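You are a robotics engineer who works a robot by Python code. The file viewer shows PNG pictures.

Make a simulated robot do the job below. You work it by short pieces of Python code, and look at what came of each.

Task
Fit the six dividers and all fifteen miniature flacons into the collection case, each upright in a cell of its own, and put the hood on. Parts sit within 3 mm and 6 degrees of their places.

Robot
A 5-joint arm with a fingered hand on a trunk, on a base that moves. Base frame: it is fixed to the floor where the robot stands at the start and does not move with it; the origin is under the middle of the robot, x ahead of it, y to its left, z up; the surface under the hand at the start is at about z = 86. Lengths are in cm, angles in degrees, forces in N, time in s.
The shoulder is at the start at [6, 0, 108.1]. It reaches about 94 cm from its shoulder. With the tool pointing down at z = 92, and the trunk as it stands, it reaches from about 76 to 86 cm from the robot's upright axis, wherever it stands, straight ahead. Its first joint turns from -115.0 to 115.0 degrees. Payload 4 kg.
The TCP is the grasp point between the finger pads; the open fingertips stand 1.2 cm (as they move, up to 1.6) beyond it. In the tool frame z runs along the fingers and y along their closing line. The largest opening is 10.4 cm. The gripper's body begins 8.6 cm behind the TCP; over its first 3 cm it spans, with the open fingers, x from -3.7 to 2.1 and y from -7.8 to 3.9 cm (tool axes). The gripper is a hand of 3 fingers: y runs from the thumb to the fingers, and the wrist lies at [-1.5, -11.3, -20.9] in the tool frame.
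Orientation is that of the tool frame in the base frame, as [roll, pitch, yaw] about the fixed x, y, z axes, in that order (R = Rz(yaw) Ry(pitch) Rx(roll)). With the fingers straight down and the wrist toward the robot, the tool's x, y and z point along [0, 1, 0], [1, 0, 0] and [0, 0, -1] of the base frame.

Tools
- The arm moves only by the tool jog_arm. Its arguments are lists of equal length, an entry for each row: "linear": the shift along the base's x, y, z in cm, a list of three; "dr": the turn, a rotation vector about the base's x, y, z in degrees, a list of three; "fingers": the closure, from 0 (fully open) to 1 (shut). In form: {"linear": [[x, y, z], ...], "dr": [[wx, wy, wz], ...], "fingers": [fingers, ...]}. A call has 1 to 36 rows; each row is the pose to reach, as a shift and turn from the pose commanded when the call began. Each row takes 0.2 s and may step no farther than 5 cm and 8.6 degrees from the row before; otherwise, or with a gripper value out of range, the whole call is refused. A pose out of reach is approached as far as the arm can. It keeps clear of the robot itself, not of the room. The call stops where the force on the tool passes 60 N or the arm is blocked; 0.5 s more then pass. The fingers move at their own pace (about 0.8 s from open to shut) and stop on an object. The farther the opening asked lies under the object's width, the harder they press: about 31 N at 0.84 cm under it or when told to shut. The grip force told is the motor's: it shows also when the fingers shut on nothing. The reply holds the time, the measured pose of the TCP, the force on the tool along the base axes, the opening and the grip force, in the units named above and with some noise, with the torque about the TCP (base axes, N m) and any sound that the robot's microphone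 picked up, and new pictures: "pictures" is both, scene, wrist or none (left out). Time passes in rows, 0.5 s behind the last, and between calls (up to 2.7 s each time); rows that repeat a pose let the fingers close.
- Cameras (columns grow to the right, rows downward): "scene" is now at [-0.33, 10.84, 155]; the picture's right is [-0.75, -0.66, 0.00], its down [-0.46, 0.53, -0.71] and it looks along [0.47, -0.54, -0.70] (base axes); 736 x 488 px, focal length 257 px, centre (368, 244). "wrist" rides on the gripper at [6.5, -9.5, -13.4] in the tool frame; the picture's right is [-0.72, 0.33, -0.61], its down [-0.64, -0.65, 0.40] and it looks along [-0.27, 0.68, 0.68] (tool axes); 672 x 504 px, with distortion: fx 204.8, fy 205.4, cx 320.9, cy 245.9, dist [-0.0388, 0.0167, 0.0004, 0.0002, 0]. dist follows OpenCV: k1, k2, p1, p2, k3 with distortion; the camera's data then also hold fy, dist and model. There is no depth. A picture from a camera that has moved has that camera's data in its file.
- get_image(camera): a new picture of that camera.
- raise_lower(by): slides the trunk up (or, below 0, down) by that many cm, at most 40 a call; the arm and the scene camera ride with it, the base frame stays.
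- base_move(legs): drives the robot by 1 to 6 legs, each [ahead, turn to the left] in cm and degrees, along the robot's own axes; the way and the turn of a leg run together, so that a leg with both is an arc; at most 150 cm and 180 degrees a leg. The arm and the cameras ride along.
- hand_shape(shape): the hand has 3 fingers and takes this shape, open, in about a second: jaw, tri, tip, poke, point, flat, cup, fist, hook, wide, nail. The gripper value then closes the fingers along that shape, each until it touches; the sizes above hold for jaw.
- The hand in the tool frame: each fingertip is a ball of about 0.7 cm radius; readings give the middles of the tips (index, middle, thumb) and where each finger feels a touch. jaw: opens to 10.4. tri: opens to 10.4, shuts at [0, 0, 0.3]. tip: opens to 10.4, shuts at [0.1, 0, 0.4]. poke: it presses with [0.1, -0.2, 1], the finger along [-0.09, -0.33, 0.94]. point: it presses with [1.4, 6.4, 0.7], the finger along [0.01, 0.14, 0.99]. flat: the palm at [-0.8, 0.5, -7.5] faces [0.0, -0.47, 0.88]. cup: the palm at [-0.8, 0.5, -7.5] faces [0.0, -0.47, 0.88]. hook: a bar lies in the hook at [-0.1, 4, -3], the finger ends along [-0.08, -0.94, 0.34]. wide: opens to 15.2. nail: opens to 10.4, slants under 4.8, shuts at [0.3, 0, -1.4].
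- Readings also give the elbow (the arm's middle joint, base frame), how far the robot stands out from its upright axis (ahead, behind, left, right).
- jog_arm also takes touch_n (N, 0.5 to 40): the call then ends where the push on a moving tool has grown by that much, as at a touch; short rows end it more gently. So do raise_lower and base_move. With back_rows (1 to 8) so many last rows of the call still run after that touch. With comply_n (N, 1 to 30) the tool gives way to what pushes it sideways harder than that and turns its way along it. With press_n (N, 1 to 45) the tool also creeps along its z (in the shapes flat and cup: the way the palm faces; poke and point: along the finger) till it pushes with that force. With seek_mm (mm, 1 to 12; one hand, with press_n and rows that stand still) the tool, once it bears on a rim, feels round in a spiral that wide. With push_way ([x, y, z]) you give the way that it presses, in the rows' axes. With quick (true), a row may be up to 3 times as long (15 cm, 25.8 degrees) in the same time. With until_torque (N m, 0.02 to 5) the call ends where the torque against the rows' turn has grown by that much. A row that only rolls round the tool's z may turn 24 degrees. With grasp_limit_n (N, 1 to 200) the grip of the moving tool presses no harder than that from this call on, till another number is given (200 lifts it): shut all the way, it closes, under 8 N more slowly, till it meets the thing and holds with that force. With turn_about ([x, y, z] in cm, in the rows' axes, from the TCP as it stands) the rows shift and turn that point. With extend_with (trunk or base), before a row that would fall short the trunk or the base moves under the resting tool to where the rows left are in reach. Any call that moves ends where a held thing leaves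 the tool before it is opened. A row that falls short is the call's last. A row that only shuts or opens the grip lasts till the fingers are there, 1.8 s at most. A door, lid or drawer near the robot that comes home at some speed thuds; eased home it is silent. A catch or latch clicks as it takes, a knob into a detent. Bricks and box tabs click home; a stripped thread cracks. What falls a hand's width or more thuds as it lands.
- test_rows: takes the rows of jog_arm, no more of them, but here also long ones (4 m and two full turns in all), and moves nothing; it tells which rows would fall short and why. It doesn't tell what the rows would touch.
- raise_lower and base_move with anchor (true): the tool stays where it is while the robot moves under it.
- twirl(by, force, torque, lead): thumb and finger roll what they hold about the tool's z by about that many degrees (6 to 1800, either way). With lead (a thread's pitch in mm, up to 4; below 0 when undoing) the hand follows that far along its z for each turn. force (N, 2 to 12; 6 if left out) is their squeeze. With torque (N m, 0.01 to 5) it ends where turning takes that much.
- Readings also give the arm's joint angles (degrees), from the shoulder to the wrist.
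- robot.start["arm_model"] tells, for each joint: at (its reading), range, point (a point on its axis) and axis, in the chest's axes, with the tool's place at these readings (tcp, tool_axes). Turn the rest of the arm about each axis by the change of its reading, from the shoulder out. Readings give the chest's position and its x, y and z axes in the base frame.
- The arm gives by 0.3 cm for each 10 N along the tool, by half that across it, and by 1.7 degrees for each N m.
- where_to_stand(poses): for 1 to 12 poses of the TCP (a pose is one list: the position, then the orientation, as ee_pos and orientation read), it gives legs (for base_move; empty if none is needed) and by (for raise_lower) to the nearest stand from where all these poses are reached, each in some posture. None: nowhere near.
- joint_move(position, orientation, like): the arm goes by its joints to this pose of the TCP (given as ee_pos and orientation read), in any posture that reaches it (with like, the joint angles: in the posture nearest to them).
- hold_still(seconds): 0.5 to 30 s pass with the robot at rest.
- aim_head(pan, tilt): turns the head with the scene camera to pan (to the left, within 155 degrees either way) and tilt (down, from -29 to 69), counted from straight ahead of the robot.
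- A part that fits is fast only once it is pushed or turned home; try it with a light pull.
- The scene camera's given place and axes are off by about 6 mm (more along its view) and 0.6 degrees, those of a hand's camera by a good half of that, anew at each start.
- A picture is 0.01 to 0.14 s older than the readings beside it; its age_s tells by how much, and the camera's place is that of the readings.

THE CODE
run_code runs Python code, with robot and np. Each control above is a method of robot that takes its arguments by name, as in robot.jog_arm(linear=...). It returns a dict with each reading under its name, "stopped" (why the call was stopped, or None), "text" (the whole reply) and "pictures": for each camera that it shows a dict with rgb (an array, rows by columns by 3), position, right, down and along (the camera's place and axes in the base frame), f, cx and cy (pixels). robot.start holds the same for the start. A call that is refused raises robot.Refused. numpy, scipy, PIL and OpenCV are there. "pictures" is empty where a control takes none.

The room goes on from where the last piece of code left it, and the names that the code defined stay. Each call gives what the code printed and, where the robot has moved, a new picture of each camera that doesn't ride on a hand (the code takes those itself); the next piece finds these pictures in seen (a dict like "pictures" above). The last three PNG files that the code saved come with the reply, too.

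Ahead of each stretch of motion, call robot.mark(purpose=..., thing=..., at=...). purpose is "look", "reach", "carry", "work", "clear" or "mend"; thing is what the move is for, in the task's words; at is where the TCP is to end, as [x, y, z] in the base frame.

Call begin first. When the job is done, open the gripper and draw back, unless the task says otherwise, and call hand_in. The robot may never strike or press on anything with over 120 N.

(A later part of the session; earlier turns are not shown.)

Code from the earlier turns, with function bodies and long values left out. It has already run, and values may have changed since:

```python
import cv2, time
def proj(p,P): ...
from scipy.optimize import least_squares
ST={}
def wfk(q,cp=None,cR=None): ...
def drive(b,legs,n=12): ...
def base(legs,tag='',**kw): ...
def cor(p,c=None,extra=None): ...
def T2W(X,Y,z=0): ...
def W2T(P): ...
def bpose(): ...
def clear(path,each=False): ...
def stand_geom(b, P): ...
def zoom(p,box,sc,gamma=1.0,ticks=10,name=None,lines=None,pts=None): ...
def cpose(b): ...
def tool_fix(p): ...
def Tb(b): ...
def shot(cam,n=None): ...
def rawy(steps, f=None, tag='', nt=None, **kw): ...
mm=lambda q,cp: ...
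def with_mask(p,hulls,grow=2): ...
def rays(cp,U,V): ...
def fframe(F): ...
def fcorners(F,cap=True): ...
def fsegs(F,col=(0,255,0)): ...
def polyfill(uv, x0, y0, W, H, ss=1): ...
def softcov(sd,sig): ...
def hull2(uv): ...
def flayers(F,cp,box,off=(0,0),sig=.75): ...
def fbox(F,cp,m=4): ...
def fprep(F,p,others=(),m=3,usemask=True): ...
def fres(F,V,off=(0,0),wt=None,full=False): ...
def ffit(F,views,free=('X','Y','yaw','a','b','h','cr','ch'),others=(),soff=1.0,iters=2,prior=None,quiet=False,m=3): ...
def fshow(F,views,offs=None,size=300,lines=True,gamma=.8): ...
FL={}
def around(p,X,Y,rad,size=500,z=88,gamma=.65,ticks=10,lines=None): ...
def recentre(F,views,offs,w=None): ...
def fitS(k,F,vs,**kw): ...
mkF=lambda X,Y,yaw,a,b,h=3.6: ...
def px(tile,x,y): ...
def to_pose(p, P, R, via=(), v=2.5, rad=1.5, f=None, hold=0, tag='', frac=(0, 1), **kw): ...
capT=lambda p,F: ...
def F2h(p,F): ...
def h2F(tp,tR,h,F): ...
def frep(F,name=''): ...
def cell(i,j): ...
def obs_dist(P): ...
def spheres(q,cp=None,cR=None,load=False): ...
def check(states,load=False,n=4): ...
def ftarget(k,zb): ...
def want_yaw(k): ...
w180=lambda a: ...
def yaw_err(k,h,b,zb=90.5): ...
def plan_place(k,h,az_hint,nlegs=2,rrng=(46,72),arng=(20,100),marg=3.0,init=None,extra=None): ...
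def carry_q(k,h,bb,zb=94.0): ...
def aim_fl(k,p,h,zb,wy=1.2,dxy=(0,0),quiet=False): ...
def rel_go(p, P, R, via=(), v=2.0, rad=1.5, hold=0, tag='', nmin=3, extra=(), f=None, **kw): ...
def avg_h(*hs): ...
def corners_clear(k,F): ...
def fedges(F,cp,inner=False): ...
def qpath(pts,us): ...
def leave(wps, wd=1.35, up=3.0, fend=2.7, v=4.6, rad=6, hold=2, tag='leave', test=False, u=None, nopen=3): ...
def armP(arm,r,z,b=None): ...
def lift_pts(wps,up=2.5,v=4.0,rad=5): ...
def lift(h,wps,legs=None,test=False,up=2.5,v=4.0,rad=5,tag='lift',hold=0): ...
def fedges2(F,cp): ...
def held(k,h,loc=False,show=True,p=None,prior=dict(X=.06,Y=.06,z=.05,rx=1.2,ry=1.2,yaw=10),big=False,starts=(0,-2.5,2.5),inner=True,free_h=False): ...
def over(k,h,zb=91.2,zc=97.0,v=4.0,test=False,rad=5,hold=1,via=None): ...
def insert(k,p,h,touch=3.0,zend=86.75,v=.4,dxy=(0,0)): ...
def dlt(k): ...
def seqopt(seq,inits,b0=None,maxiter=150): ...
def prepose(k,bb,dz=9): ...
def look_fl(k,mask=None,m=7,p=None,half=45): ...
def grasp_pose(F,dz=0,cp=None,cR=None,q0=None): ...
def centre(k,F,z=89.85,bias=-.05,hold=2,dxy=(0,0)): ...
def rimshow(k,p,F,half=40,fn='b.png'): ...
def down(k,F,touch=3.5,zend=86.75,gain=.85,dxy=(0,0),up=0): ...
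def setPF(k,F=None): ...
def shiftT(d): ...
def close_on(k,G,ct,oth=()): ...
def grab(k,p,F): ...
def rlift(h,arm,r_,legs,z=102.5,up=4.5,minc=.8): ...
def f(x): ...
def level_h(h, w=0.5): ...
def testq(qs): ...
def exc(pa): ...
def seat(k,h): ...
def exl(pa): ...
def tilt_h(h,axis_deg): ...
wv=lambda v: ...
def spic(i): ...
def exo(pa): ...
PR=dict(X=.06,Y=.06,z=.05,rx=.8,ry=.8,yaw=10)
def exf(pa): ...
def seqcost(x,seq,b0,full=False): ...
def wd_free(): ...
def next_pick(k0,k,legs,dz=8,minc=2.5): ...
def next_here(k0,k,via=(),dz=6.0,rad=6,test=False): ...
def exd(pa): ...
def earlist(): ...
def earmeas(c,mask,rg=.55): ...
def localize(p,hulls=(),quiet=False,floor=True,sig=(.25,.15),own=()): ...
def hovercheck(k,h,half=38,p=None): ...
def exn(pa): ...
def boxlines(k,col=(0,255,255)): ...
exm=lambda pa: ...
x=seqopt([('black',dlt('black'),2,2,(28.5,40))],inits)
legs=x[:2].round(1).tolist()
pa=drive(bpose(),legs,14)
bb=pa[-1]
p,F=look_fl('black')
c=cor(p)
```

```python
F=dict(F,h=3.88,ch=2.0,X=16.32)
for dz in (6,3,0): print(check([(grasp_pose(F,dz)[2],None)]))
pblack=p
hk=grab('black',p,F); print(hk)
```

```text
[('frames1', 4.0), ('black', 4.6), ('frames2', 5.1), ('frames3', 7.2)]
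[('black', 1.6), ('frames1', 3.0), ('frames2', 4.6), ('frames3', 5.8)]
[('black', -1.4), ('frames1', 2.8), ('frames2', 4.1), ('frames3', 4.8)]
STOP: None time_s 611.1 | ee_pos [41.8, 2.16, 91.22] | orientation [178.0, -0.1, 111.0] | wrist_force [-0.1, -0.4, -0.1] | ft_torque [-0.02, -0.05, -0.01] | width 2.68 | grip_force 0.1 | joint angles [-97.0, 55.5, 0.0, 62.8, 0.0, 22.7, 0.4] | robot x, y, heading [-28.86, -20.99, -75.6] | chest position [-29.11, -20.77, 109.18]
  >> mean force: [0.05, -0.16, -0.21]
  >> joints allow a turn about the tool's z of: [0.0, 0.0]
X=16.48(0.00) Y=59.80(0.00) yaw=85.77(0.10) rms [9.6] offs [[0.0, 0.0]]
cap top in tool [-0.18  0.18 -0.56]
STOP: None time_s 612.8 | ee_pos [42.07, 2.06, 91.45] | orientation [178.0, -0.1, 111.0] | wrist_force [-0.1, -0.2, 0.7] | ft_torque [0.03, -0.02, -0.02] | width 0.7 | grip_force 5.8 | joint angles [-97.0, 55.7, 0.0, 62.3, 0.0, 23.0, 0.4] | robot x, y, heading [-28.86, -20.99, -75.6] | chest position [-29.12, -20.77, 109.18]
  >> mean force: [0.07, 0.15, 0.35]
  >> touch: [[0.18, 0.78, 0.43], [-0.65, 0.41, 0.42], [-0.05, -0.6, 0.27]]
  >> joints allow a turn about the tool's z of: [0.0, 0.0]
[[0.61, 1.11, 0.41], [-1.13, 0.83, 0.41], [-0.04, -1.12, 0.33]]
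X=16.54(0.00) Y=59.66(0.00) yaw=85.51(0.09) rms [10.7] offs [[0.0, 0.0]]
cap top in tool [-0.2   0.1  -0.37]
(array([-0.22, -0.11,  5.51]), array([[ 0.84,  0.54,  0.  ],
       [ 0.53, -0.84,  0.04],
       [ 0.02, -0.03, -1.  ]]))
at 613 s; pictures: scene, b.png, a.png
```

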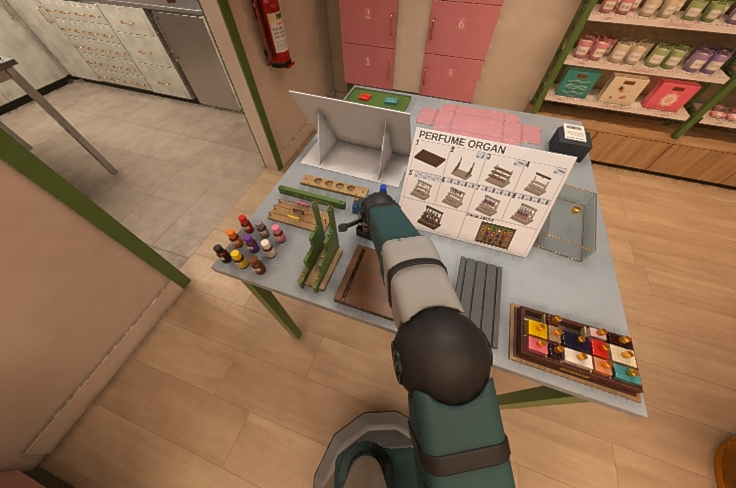

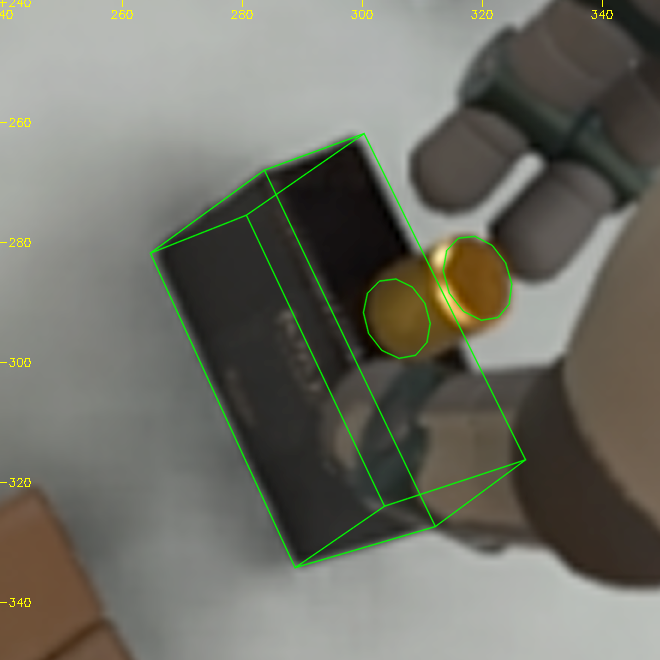

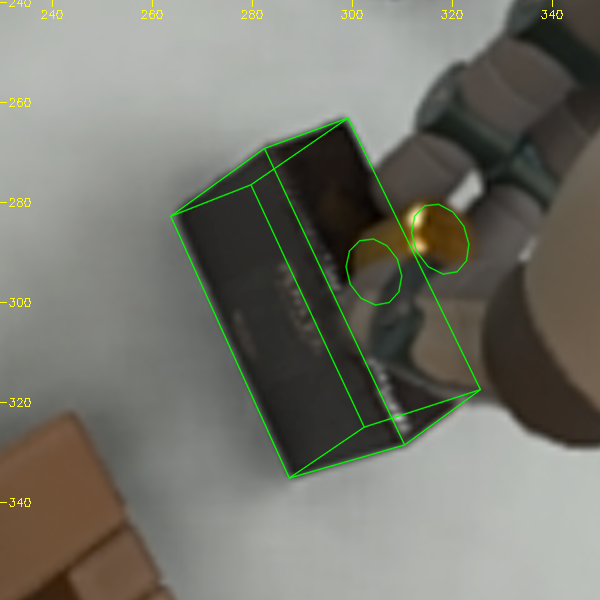

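```python
legs,bb=plan_place('black',hk,33,2,(46,72),(20,97),4.0,init=x[2:4])
g_=stand_geom(bb,ftarget('black',90)); 
lift(hk,[armP(min(g_[2],96),g_[1]+2,102.5)],legs,up=4.5,test=True)
lift(hk,[ST['p']+[0,0,7],armP(min(g_[2],96),g_[1]+2,102.5)],legs,up=4.5,test=True)
```

```text
legs [[42.43, -23.02], [10.79, 27.29]] end [-42.2 -23.3 -64.6] az 32.5 r 52.7 arm 97.0 yaw err -0.00 ik 0.00 {'legR': 4.0, 'table': 9.2}
  arm as it is: [('hood', -4.9), ('sheetA', -3.2), ('sheetfoot', 0.8), ('knob', 7.1)] ends at [23.1 13.  91.4]
rows 11 [('frames1', 3.1), ('frames4', 4.5), ('frames2', 4.9), ('frames3', 5.4)] end [ -1.4  49.4 102.5] [-96.   14.1 112.6  14.3   0.4]
  drive [('case', 4.1), ('sheetA', 16.1), ('hood', 16.2), ('frames4', 16.6)] ends [  6.2   1.1 102.5]
rows 12 [('frames1', 3.1), ('frames4', 4.5), ('frames2', 4.9), ('frames3', 5.5)] end [ -1.4  49.4 102.5] [-96.   14.1 112.6  14.3   0.4]
  drive [('case', 4.1), ('sheetA', 16.1), ('hood', 16.2), ('frames4', 16.6)] ends [  6.2   1.1 102.5]
at 613 s; pictures: none, as the robot has not moved
```

```python
robot.mark(purpose="carry", thing="black flacon", at=[float(v) for v in T2W(3.95,0.83,92.3).round(1)])
r=lift(hk,[armP(96,g_[1]+1,102.5)],legs,up=4.5,hold=2)
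print(PR)
out=held('black',hk,starts=(0,-3,3),free_h=True); print(type(out),len(out))
```

```text
rows 11 [('frames1', 3.1), ('frames4', 4.5), ('frames2', 4.9), ('frames3', 5.4)] end [ -2.3  49.  102.5] [-96.   12.6 114.6  13.7   0.4]
  drive [('case', 4.1), ('frames4', 17.0), ('sheetA', 17.0), ('hood', 17.1)] ends [  5.3   0.6 102.5]
STOP: None time_s 615.6 | ee_pos [22.19, -6.71, 102.53] | orientation [177.9, 0.0, 110.3] | wrist_force [-0.4, 0.6, -0.9] | ft_torque [0.01, 0.0, 0.02] | width 0.66 | grip_force 8.4 | joint angles [-95.9, 12.5, 0.0, 114.7, 0.0, 13.6, 0.0] | robot x, y, heading [-28.86, -20.99, -75.6] | chest position [-29.12, -20.78, 109.18]
  >> mean force: [-0.37, 0.14, -1.18]
  >> touch: [[0.28, 0.59, 0.46], [-0.67, 0.37, 0.3], [0.01, -0.62, 0.28]]
  >> joints allow a turn about the tool's z of: [0.0, 0.0]
{'X': 0.06, 'Y': 0.06, 'z': 0.05, 'rx': 0.8, 'ry': 0.8, 'yaw': 10}
black 78/107 cap -2.13 48.56 bottom [-1.99 48.39 97.12] yaw 83.0 tilt X -1.6 Y 2.0
   in hand: cap [-0.15  0.01 -0.49] axis [-2.42 -1.52] yaw 34.1 h 3.90 [np.float64(82.9), np.float64(82.6), np.float64(83.0)]
<class 'tuple'> 3
at 616 s; pictures: scene, a.png
```

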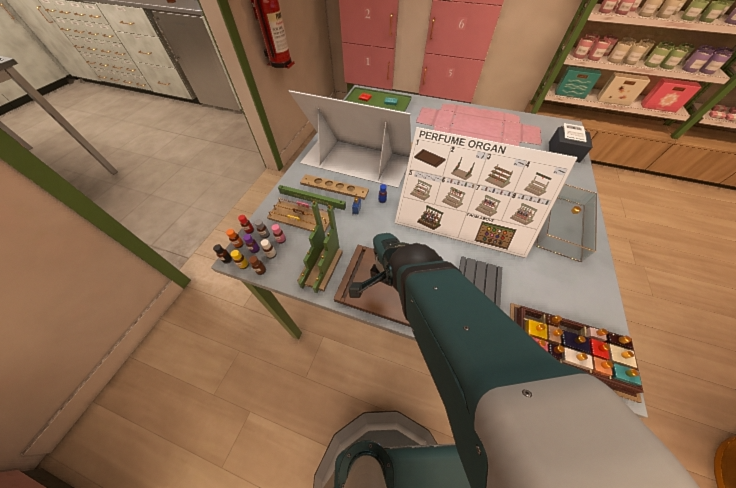

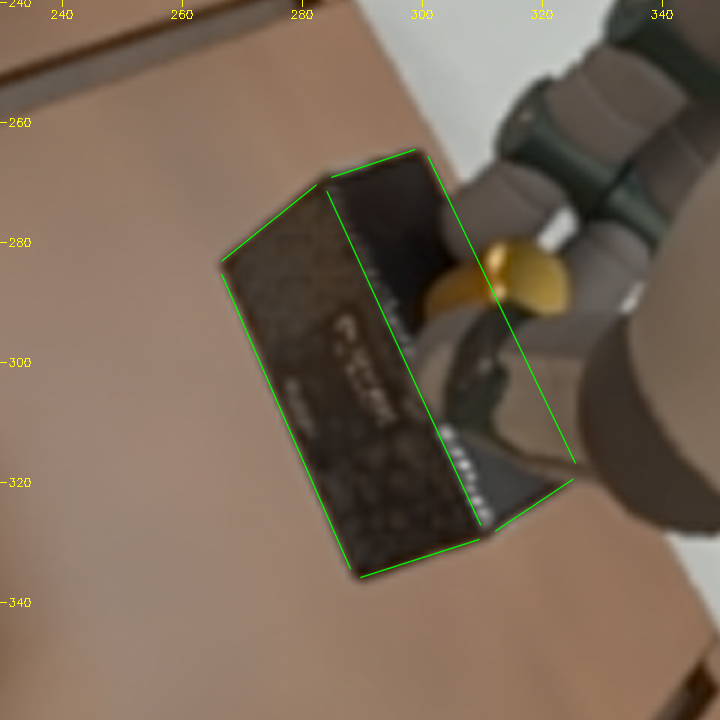

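```python
p,F,hk=out; hk1=level_h(hk,.4)
legs,bb=plan_place('black',hk1,34,2,(46,72),(20,97),4.3,init=legs)
ck=check([(ST['q'],x_) for x_ in drive(bpose(),legs,14)],True); assert ck[0][1]>3
r=base(legs,'black to case'); print(Tb(bpose()),W2T(ST['p']))
p,F,hk2=held('black',hk,prior=PR,starts=(0,-3,3)); print(yaw_err('black',level_h(hk2,.4),bpose()))
```

```text
legs [[41.52, -23.42], [15.03, 31.09]] end [-41.3 -26.4 -61.2] az 35.9 r 53.4 arm 97.0 yaw err -0.00 ik 0.00 {'legR': 4.3, 'table': 9.1}
  arm as it is: [('case', 4.2), ('sheetA', 17.3), ('hood', 17.4), ('frames4', 18.7)] ends at [  4.8   0.1 102.6]
STOP: None time_s 619.6 | ee_pos [23.38, -56.34, 102.52] | orientation [178.0, -0.1, 116.7] | wrist_force [-0.2, -0.4, -1.1] | ft_torque [0.0, 0.01, 0.01] | width 0.67 | grip_force 8.1 | joint angles [-95.9, 12.6, 0.0, 114.6, 0.0, 13.8, 0.2] | robot x, y, heading [-26.03, -76.29, -69.2] | chest position [-25.95, -76.29, 109.13]
  >> touch: [[0.34, 0.68, 0.4], [-0.72, 0.36, 0.31], [-0.02, -0.54, 0.33]]
[-41.75 -26.02 -62.32] [  4.87  -0.36 102.52]
black 88/111 cap 4.94 -0.39 bottom [ 5.08 -0.53 97.2 ] yaw 88.5 tilt X -1.7 Y 1.7
   in hand: cap [-0.12 -0.04 -0.56] axis [-2.42 -1.56] yaw 34.9 h 3.88 [np.float64(89.4), np.float64(88.5), np.float64(89.4)]
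(np.float64(-1.47699859097267), array([-97.62,  19.45, 117.95,   3.73,   2.32]), np.float64(1.0405952850652009e-13))
at 620 s; pictures: scene, a.png
```

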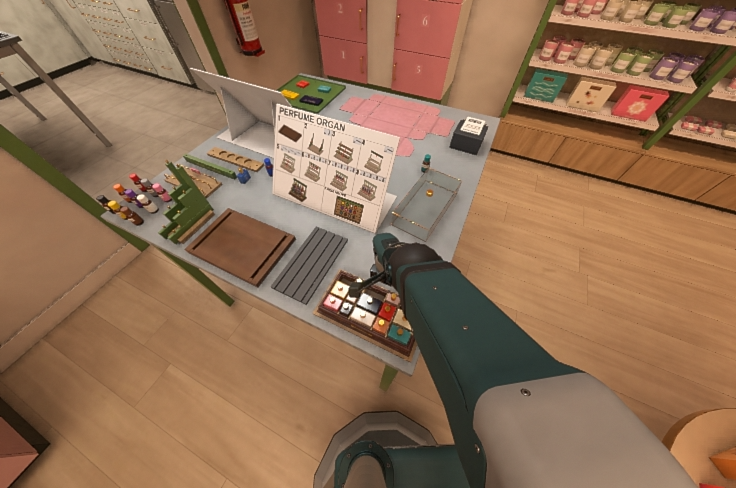

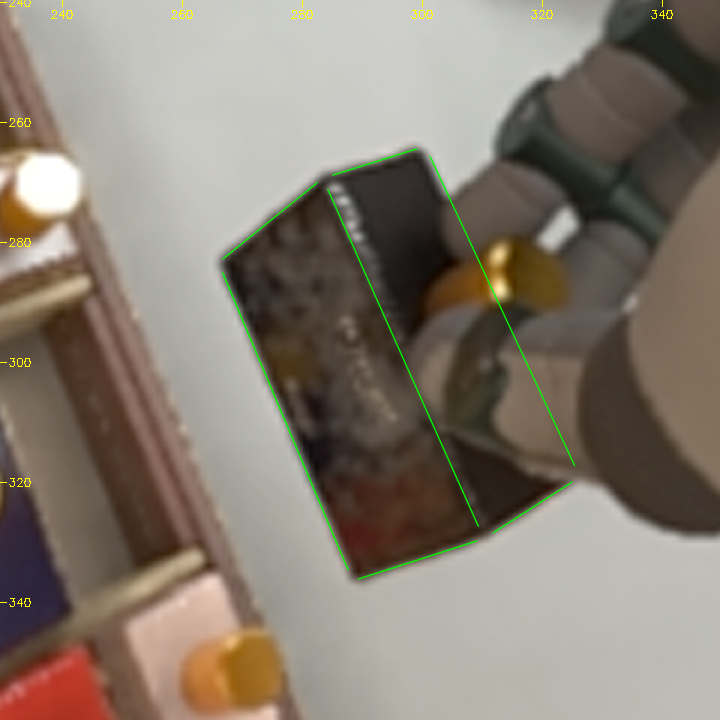

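```python
p,F,hk3,F0=hovercheck('black',hk2)
```

```text
loc: shift [-0.01  0.03  0.02] rot [ 0.04 -0.04  0.12] score 115 [(46, 0.23), (73, 0.11), (0, 0)] ears [-0.5  0.1] [(-5, 7), (-5, -2)]
black 96/113 cap 4.90 -0.32 bottom [ 5.05 -0.47 97.29] yaw 88.6 tilt X -1.8 Y 1.7
   in hand: cap [-0.09 -0.07 -0.62] axis [-2.57 -1.5 ] yaw 35.0 h 3.88 [np.float64(88.6), np.float64(88.6), np.float64(89.4)]
   room -X 1.19 +X -1.01 -Y -1.16 +Y 1.43
   by the earlier hold cap 4.94 -0.32 bottom [ 5.09 -0.46 97.23] yaw 88.7 tilt X -1.7 Y 1.6
   room -X 1.23 +X -1.04 -Y -1.16 +Y 1.43
cmd [  4.94  -0.31 102.59] meas [  4.87  -0.36 102.52] pic [  4.89  -0.22 102.51]
at 620 s; pictures: scene, a.png, b.png
```

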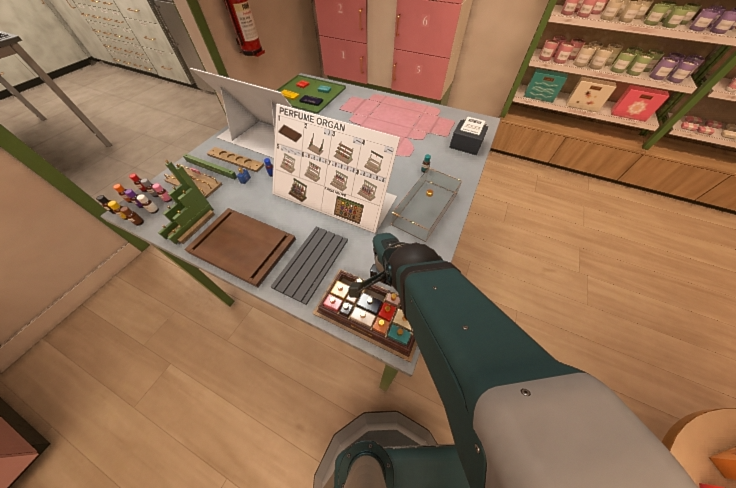

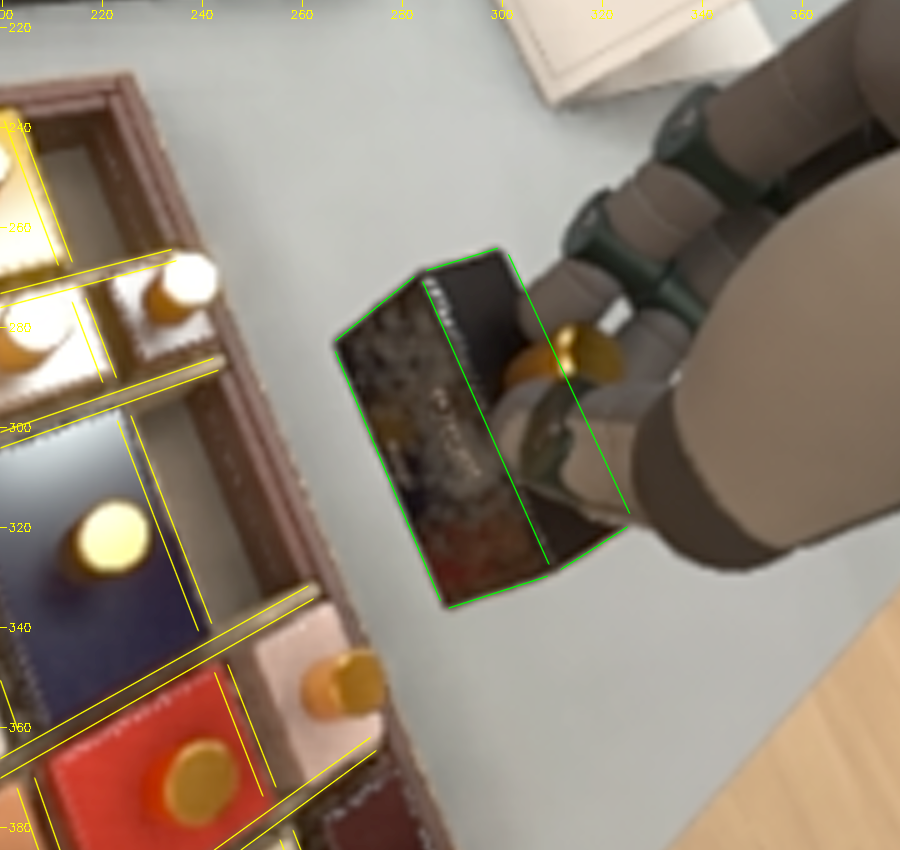

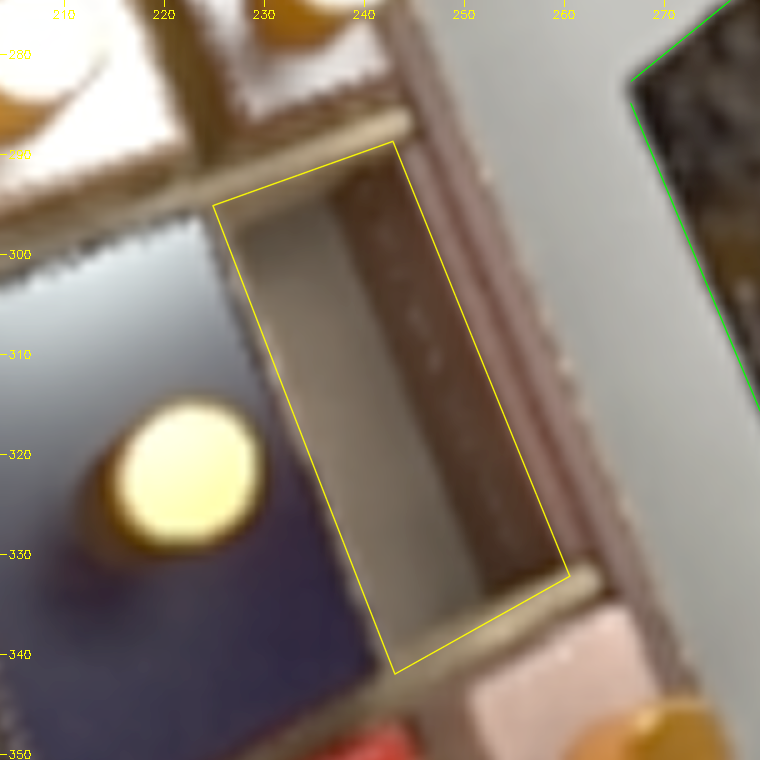

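```python
hk4=level_h(avg_h(hk,hk2,hk3),.6)
P,R=aim_fl('black',p,hk4,90.35,wy=1.5)
r=rel_go(p,P,R,via=[P+[0,0,4.0]],v=2.2,rad=2,hold=3,tag='over black')
p,F,hk5,F0=hovercheck('black',hk4)
```

```text
aim [ 3.83  0.99 95.65] [-97.7  19.6 118.1   3.4   1.1] left: yaw -0.1 tilt [-0.2  0.2]
STOP: None time_s 621.3 | ee_pos [22.61, -54.95, 95.78] | orientation [178.0, -0.8, 117.4] | wrist_force [-0.2, -0.6, -0.7] | ft_torque [0.01, 0.0, -0.04] | width 0.61 | grip_force 7.6 | joint angles [-97.6, 19.4, 0.0, 118.3, 0.0, 3.2, 1.3] | robot x, y, heading [-26.03, -76.28, -69.3] | chest position [-25.94, -76.3, 109.13]
  >> mean force: [-0.09, -0.04, -0.69]
  >> touch: [[0.4, 0.64, 0.38], [-0.79, 0.47, 0.42], [-0.11, -0.63, 0.29]]
  >> joints allow a turn about the tool's z of: [0.0, 0.0]
loc: shift [-0.   -0.05  0.08] rot [-0.01 -0.    0.04] score 53 [(27, 0.09), (30, 0.06), (0, 0)] ears [] []
black 65/98 cap 3.98 0.90 bottom [ 3.84  0.9  90.49] yaw 91.6 tilt X 1.6 Y -0.0
   in hand: cap [-0.17  0.08 -0.59] axis [ 0.17 -3.32] yaw 32.7 h 3.88 [np.float64(91.8), np.float64(91.6), np.float64(92.0)]
   room -X -0.03 +X 0.19 -Y 0.20 +Y 0.06
   by the earlier hold cap 3.97 0.81 bottom [ 3.99  0.79 90.44] yaw 89.6 tilt X -0.2 Y 0.2
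   room -X 0.17 +X 0.11 -Y 0.12 +Y 0.19
cmd [ 3.9   0.91 95.66] meas [ 3.94  0.93 95.78] pic [ 3.86  1.06 95.7 ]
at 621 s; pictures: scene, a.png, b.png
```

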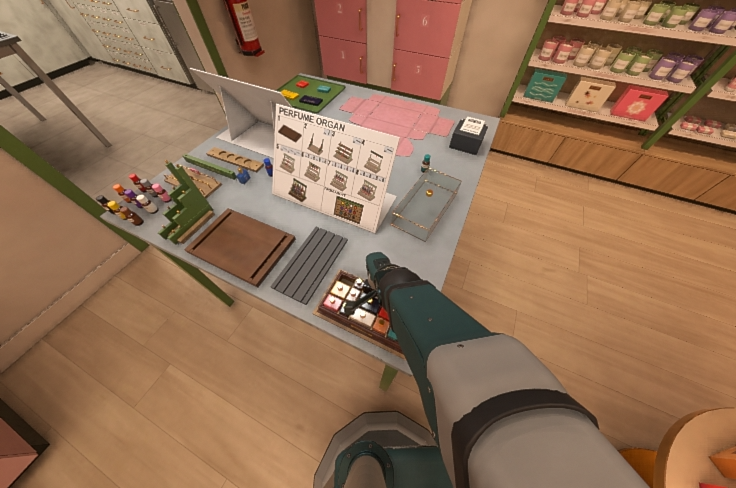

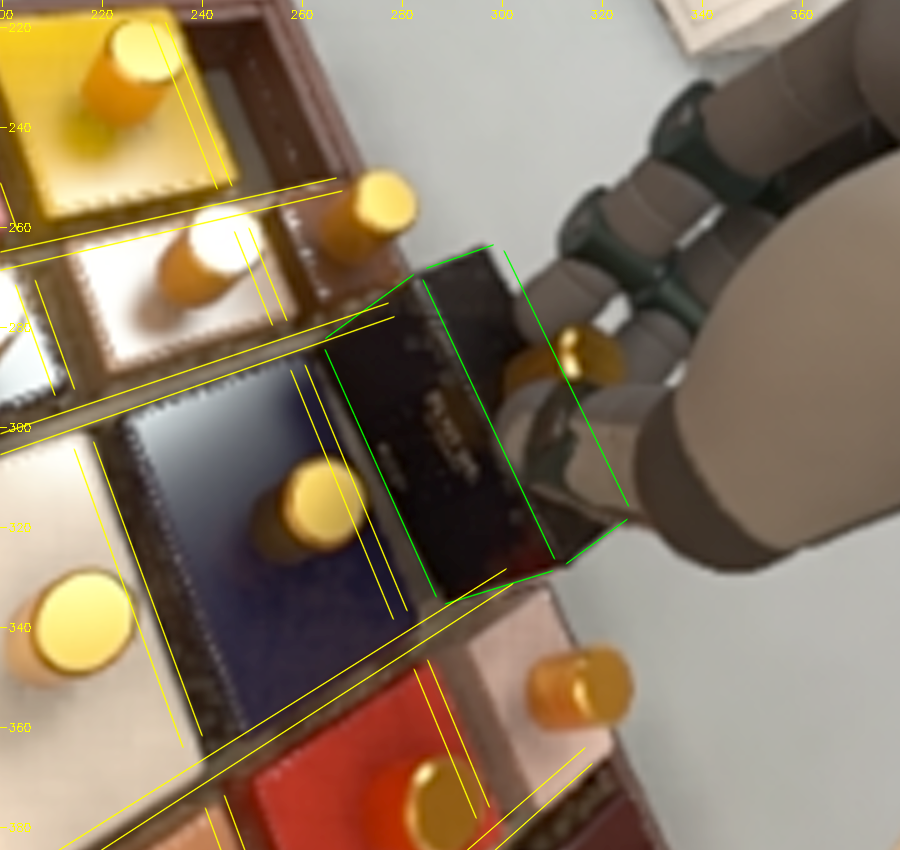

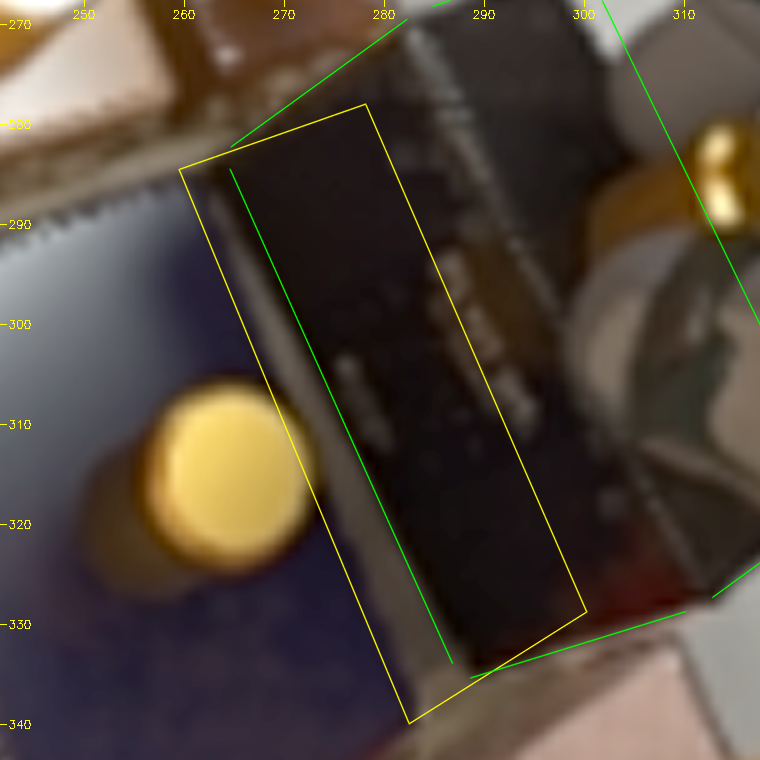

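```python
pa_=out[0]
from PIL import Image
def crop(p,box,sc,g): 
    a=p['rgb'][box[1]:box[3],box[0]:box[2]].astype(float)/255; return cv2.resize((255*a**g).astype(np.uint8),None,fx=sc,fy=sc,interpolation=cv2.INTER_CUBIC)
bx=(255,255,330,345)
im=np.hstack([crop(pa_,bx,8,.55),crop(p,bx,8,.5)])
Fa=h2F(*tool_fix(p),hk,FL['black']); c=cor(p)
for j,(FF,col) in enumerate(((Fa,(255,0,0)),(F,(0,255,0)))):
    o,Rr=fframe(FF); C=np.array([o+Rr@[sx*FF['a']/2,sy*FF['b']/2,z] for sx in(-1,1) for sy in(-1,1) for z in(0,FF['h'])]); uv=np.array(proj(c,C))[:,:2] if np.ndim(proj(c,C))==2 else None
    for u,v in uv:
        for off in (0,600): cv2.circle(im,(int((u-bx[0]+.5)*8)+off,int((v-bx[1]+.5)*8)),3,col,-1)
Image.fromarray(im).save('c.png')
```

```text
at 621 s; pictures: c.png
```

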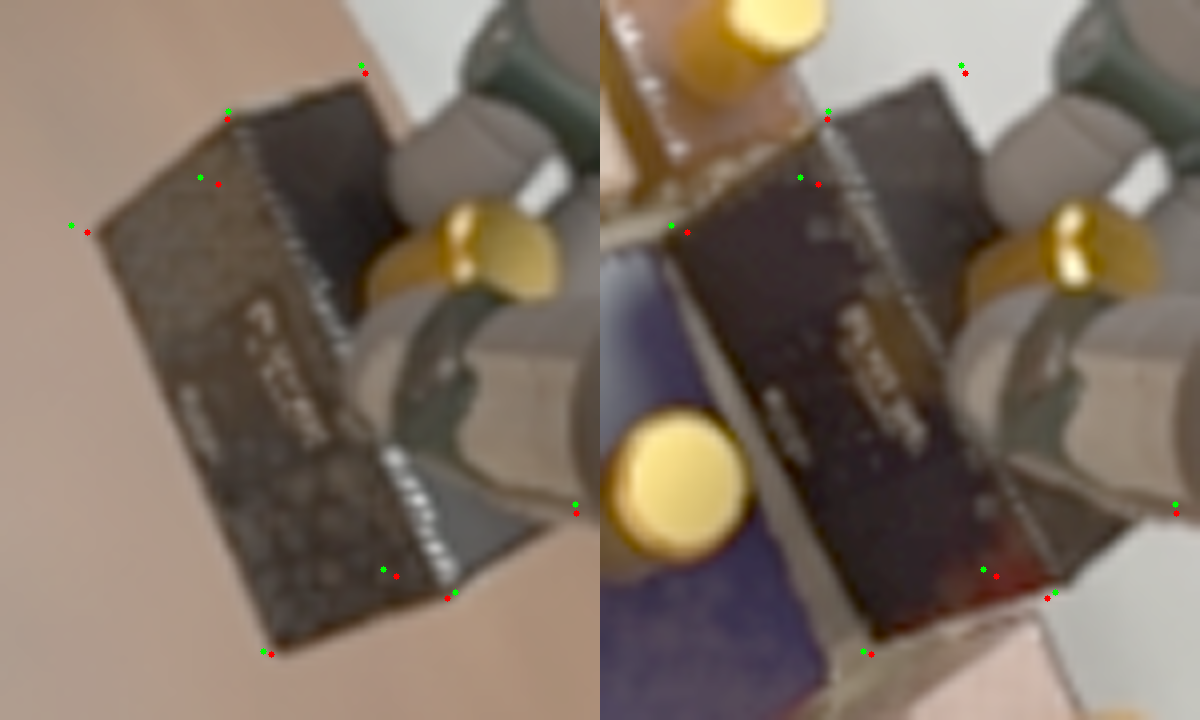

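```python
L_=np.array([(299.75,264.5),(283.25,269.5),(266.6,283.25),(289.1,336.6),(311.6,329.1)]); R_=np.array([(296.4,263.5),(281.4,270.75),(262.25,284.25),(289.75,334.6),(313.25,327.4)])
def cpts(FF):
    o,Rr=fframe(FF); return np.array([o+Rr@[sx*FF['a']/2,sy*FF['b']/2,z] for sx in(-1,1) for sy in(-1,1) for z in(0,FF['h'])])
uv=np.array(proj(c,cpts(Fa)))[:,:2]; idx=[int(np.argmin(np.linalg.norm(uv-x_,axis=1))) for x_ in L_]; print(idx)
def cfit(F_,pts,free,sig):
    def f(x):
        G=dict(F_,**{k:F_[k]+v for k,v in zip(free,x)}); return np.r_[(np.array(proj(c,cpts(G)))[idx,:2]-pts).ravel()/.4,x/np.array(sig)]
    o=least_squares(f,np.zeros(len(free))); print(o.x.round(2),o.fun.round(1)); return dict(F_,**{k:F_[k]+v for k,v in zip(free,o.x)})
G1=cfit(Fa,L_,('X','Y','z','rx','ry','yaw','a','b','h'),(.06,.06,.05,1,1,10,.2,.2,.1)); frep(G1,'left'); print(G1['a'],G1['b'],G1['h'])
G2=cfit(G1,R_,('X','Y','z','rx','ry','yaw'),(.06,.06,.05,1.5,1.5,10)); frep(G2,'right'); corners_clear('black',G2)
p_,F_,h_=held('black',hk4,p=p,prior=PR,starts=(3,4.5,6)); corners_clear('black',F_)
```

```text
[5, 7, 6, 2, 3]
[ 0.01 -0.02  0.   -0.    0.29 -0.25  0.01 -0.15 -0.02] [-0.2 -0.8  1.  -0.2 -0.7  0.8  0.7 -0.4 -1.   0.4  0.2 -0.3  0.1 -0.   0.3 -0.   0.1 -0.7 -0.2]
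left cap 3.98 0.84 bottom [ 4.09  0.72 90.36] yaw 89.9 tilt X -1.3 Y 1.4
5.71343410682402 1.951700486152633 3.8593857107949967
[ 0.01  0.05 -0.02  1.96 -1.79  6.79] [-0.3 -0.5 -0.3 -0.4  0.3 -0.2  0.6  0.2  0.1  1.2  0.2  0.9 -0.4  1.3 -1.2  0.7]
right cap 3.99 0.89 bottom [ 3.93  0.92 90.34] yaw 96.7 tilt X 0.7 Y -0.3
   room -X -0.12 +X -0.07 -Y 0.14 +Y -0.03
black 95/115 cap 3.89 0.91 bottom [ 3.82  0.92 90.42] yaw 95.2 tilt X 0.9 Y -0.1
   in hand: cap [-0.11 -0.01 -0.53] axis [-0.17 -2.67] yaw 29.1 h 3.88 [np.float64(94.5), np.float64(95.2), np.float64(95.2)]
   room -X -0.23 +X 0.04 -Y 0.16 +Y -0.01
at 621 s; pictures: a.png
```

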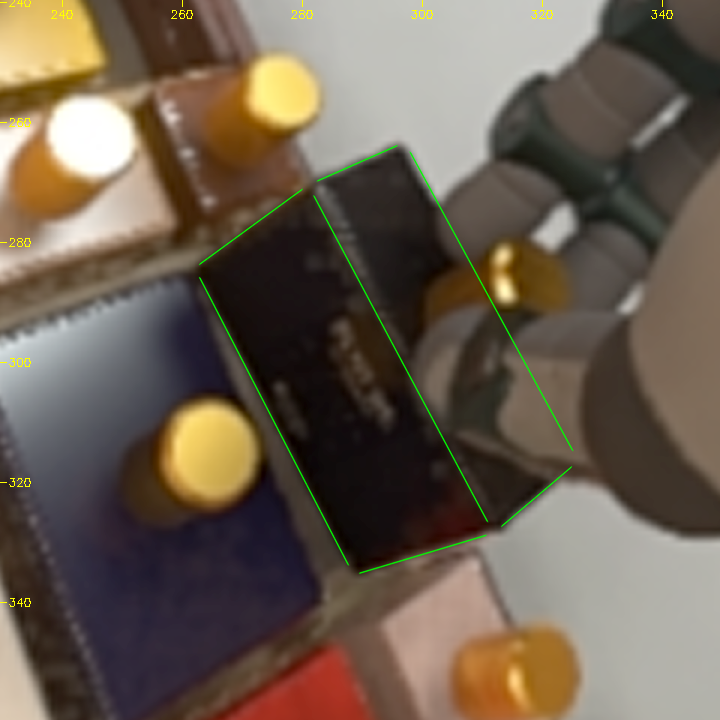

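```python
Gm=dict(F_,**{k:(F_[k]+G2[k])/2 for k in ('X','Y','z','rx','ry','yaw')}); frep(Gm,'mean')
hk6=F2h(p,Gm); frep(h2F(*tool_fix(p),hk6,FL['black']),'check')
for wy in (1,1.5,2.5): P,R=aim_fl('black',p,hk6,90.1,wy=wy)
print(cell(2,2))
```

```text
mean cap 3.94 0.90 bottom [ 3.87  0.92 90.38] yaw 96.0 tilt X 0.8 Y -0.2
check cap 3.94 0.90 bottom [ 3.87  0.92 90.38] yaw 96.0 tilt X 0.8 Y -0.2
aim [ 4.03  0.8  95.42] [-97.2  19.7 118.7   2.3   5.4] left: yaw 2.3 tilt [ 1.9 -2.6]
aim [ 4.06  0.75 95.42] [-97.   19.8 118.6   2.4   6.5] left: yaw 1.2 tilt [ 2.4 -3.2]
aim [ 4.09  0.72 95.41] [-97.   19.8 118.6   2.4   7.3] left: yaw 0.5 tilt [ 2.7 -3.6]
(np.float64(3.954290193359612), np.float64(0.8296551030957744), np.float64(2.4174942662633687), np.float64(6.018486621440115))
at 621 s; pictures: none, as the robot has not moved
```

```python
P,R=aim_fl('black',p,hk6,90.05,wy=1.4,dxy=(.02,-.03))
r=rel_go(p,P,R,v=.5,nmin=4,hold=3,tag='trim black')
p,F,hk7,F0=hovercheck('black',hk6)
```

```text
aim [ 4.08  0.73 95.37] [-97.   19.8 118.7   2.3   6.3] left: yaw 1.4 tilt [ 2.3 -3.1]
STOP: None time_s 623.0 | ee_pos [22.72, -55.5, 95.45] | orientation [178.1, -3.9, 112.8] | wrist_force [-0.1, 0.5, -0.6] | ft_torque [0.02, 0.03, 0.01] | width 0.42 | grip_force 8.4 | joint angles [-96.8, 19.6, 0.0, 119.0, 0.0, 2.3, 6.2] | robot x, y, heading [-26.03, -76.28, -69.3] | chest position [-25.94, -76.3, 109.13]
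  >> mean force: [-0.17, 0.57, -0.6]
  >> touch: [[0.38, 0.59, 0.42], [-0.66, 0.48, 0.34], [0.01, -0.66, 0.26]]
  >> joints allow a turn about the tool's z of: [0.0, 0.0]
loc: shift [-0.07  0.15 -0.11] rot [ 0.1  -0.05 -0.04] score 51 [(21, 0.17), (29, 0.15), (0, 0)] ears [-0.] [(-5, -2)]
black 94/113 cap 4.05 0.46 bottom [ 3.95  0.72 89.97] yaw 90.1 tilt X 1.2 Y -3.1
   in hand: cap [-0.11 -0.04 -0.5 ] axis [-0.6 -1.5] yaw 29.5 h 3.88 [np.float64(90.0), np.float64(90.1), np.float64(90.1)]
   room -X 0.15 +X 0.16 -Y 0.05 +Y 0.27
   by the earlier hold cap 4.11 0.46 bottom [ 3.91  0.71 89.96] yaw 91.3 tilt X 2.3 Y -3.0
   room -X 0.06 +X 0.14 -Y 0.02 +Y 0.26
cmd [ 4.14  0.58 95.35] meas [ 4.11  0.4  95.45] pic [ 4.11  0.39 95.45]
at 623 s; pictures: scene, a.png, b.png
```

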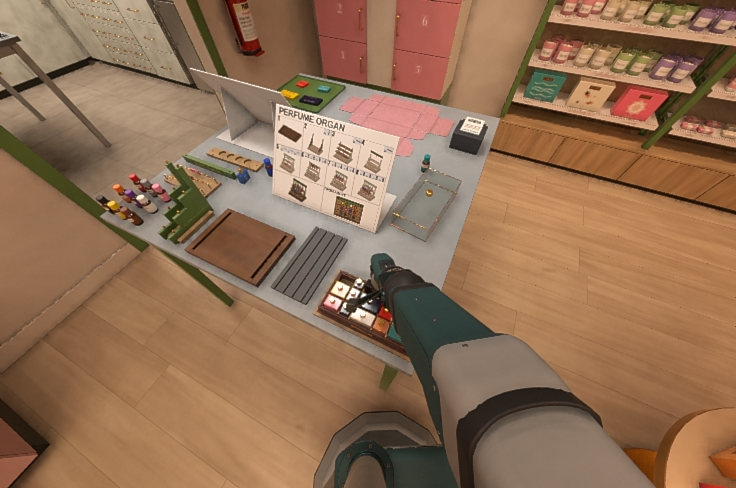

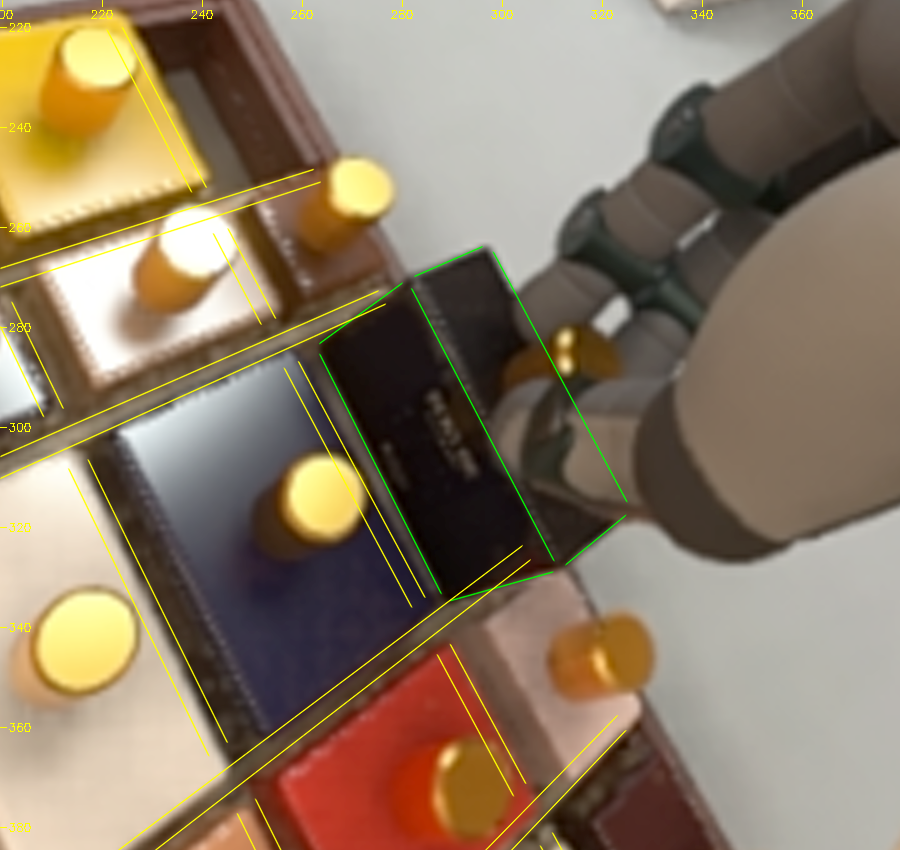

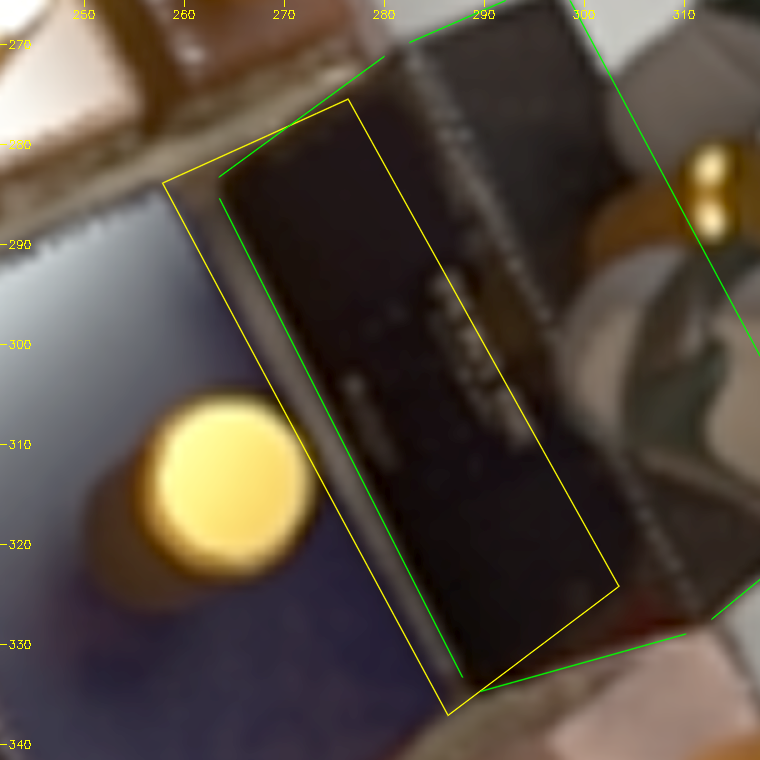

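```python
Fm=dict(F,**{k:(F[k]*2+F0[k])/3 for k in ('X','Y','z','rx','ry','yaw')})
r=down('black',Fm,gain=.9,zend=86.95)
p2,F2=seat('black',hk7)
```

```text
STOP: None time_s 625.1 | ee_pos [22.78, -55.22, 92.43] | orientation [178.2, -4.0, 112.9] | wrist_force [-0.6, 0.7, 0.2] | ft_torque [0.03, 0.02, 0.0] | width 0.59 | grip_force 8.4 | joint angles [-96.9, 23.5, 0.0, 119.6, 0.0, -2.1, 6.3] | robot x, y, heading [-26.03, -76.28, -69.3] | chest position [-25.94, -76.3, 109.13]
  >> touch: [[0.42, 0.59, 0.43], [-0.79, 0.37, 0.4], [-0.01, -0.66, 0.3]]
  >> joints allow a turn about the tool's z of: [0.0, 0.0]
   shift 0.00 0.13 went -3.02 of -3.01
loc: shift [-0.09  0.14  0.02] rot [ 0.02 -0.06 -0.06] score 49 [(18, 0.13), (28, 0.16), (0, 0)] ears [-0.1] [(-5, -2)]
black cap 4.08 0.64 bottom [ 3.98  0.91 87.03] yaw 90.1 tilt X 1.2 Y -3.1
   room -X 0.18 +X 0.13 -Y 0.24 +Y 0.08
at 625 s; pictures: scene, b.png
```

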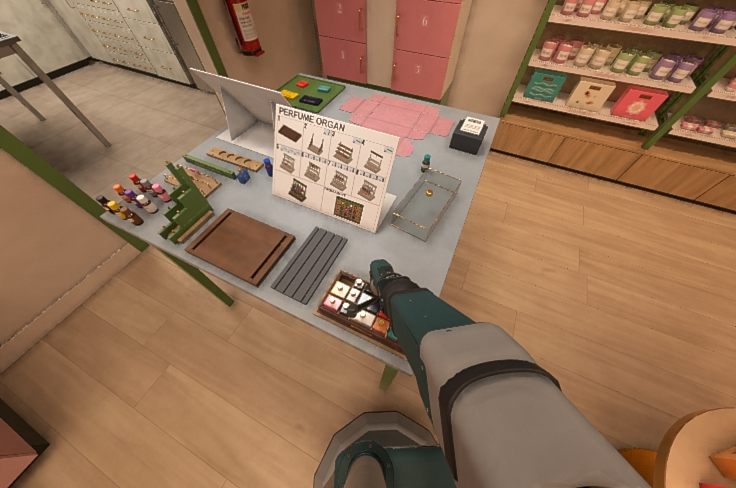

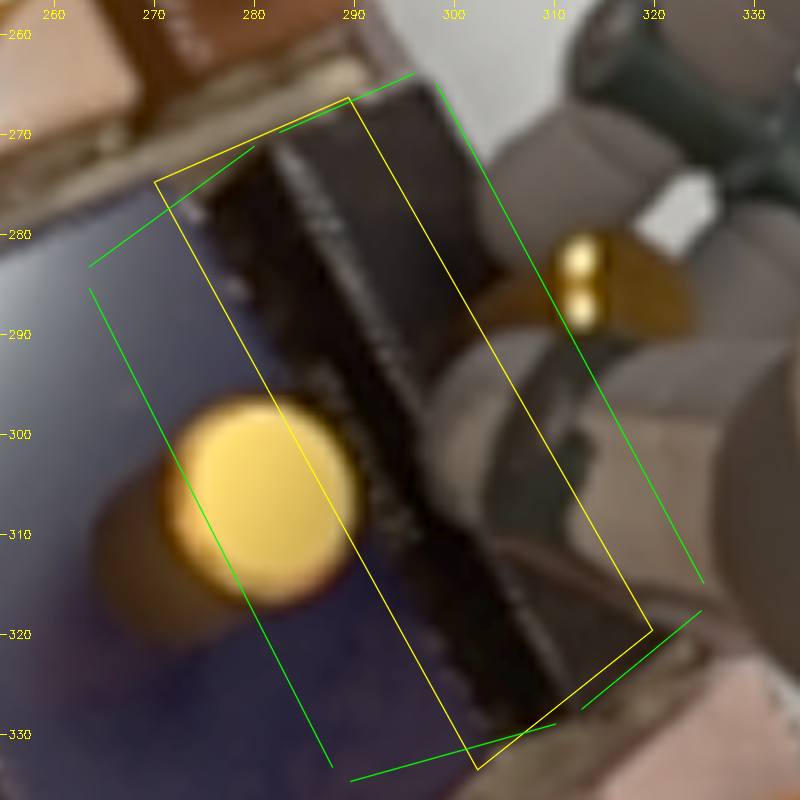

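```python
setPF('black',dict(F2,X=3.98,Y=0.88,rx=0,ry=0))
pb,Fb=look_fl('blue',p=pblack,half=40); print({a:round(float(b),2) for a,b in Fb.items()})
zoom(cor(pblack),(240,200,400,320),6,.8,20,'c.png',lines=boxlines('blueb'))
```

```text
X=26.30(0.01) Y=66.31(0.01) yaw=3.15(0.29) h=4.53(0.03) ch=1.78(0.04) rms [18.] offs [[0.0, 0.0]]
X=26.82(0.02) Y=66.45(0.01) yaw=5.46(0.21) a=5.13(0.04) b=2.16(0.01) h=3.68(0.03) ch=1.84(0.04) rms [17.3] offs [[0.0, 0.0]]
   moved from the estimate by [ 0.   -0.22 -3.9 ] dims 4.04 2.1
{'X': 26.3, 'Y': 66.31, 'yaw': 3.15, 'a': 4.04, 'b': 2.1, 'h': 4.53, 'cr': 0.62, 'ch': 1.78}
at 625 s; pictures: a.png, b.png, c.png
```

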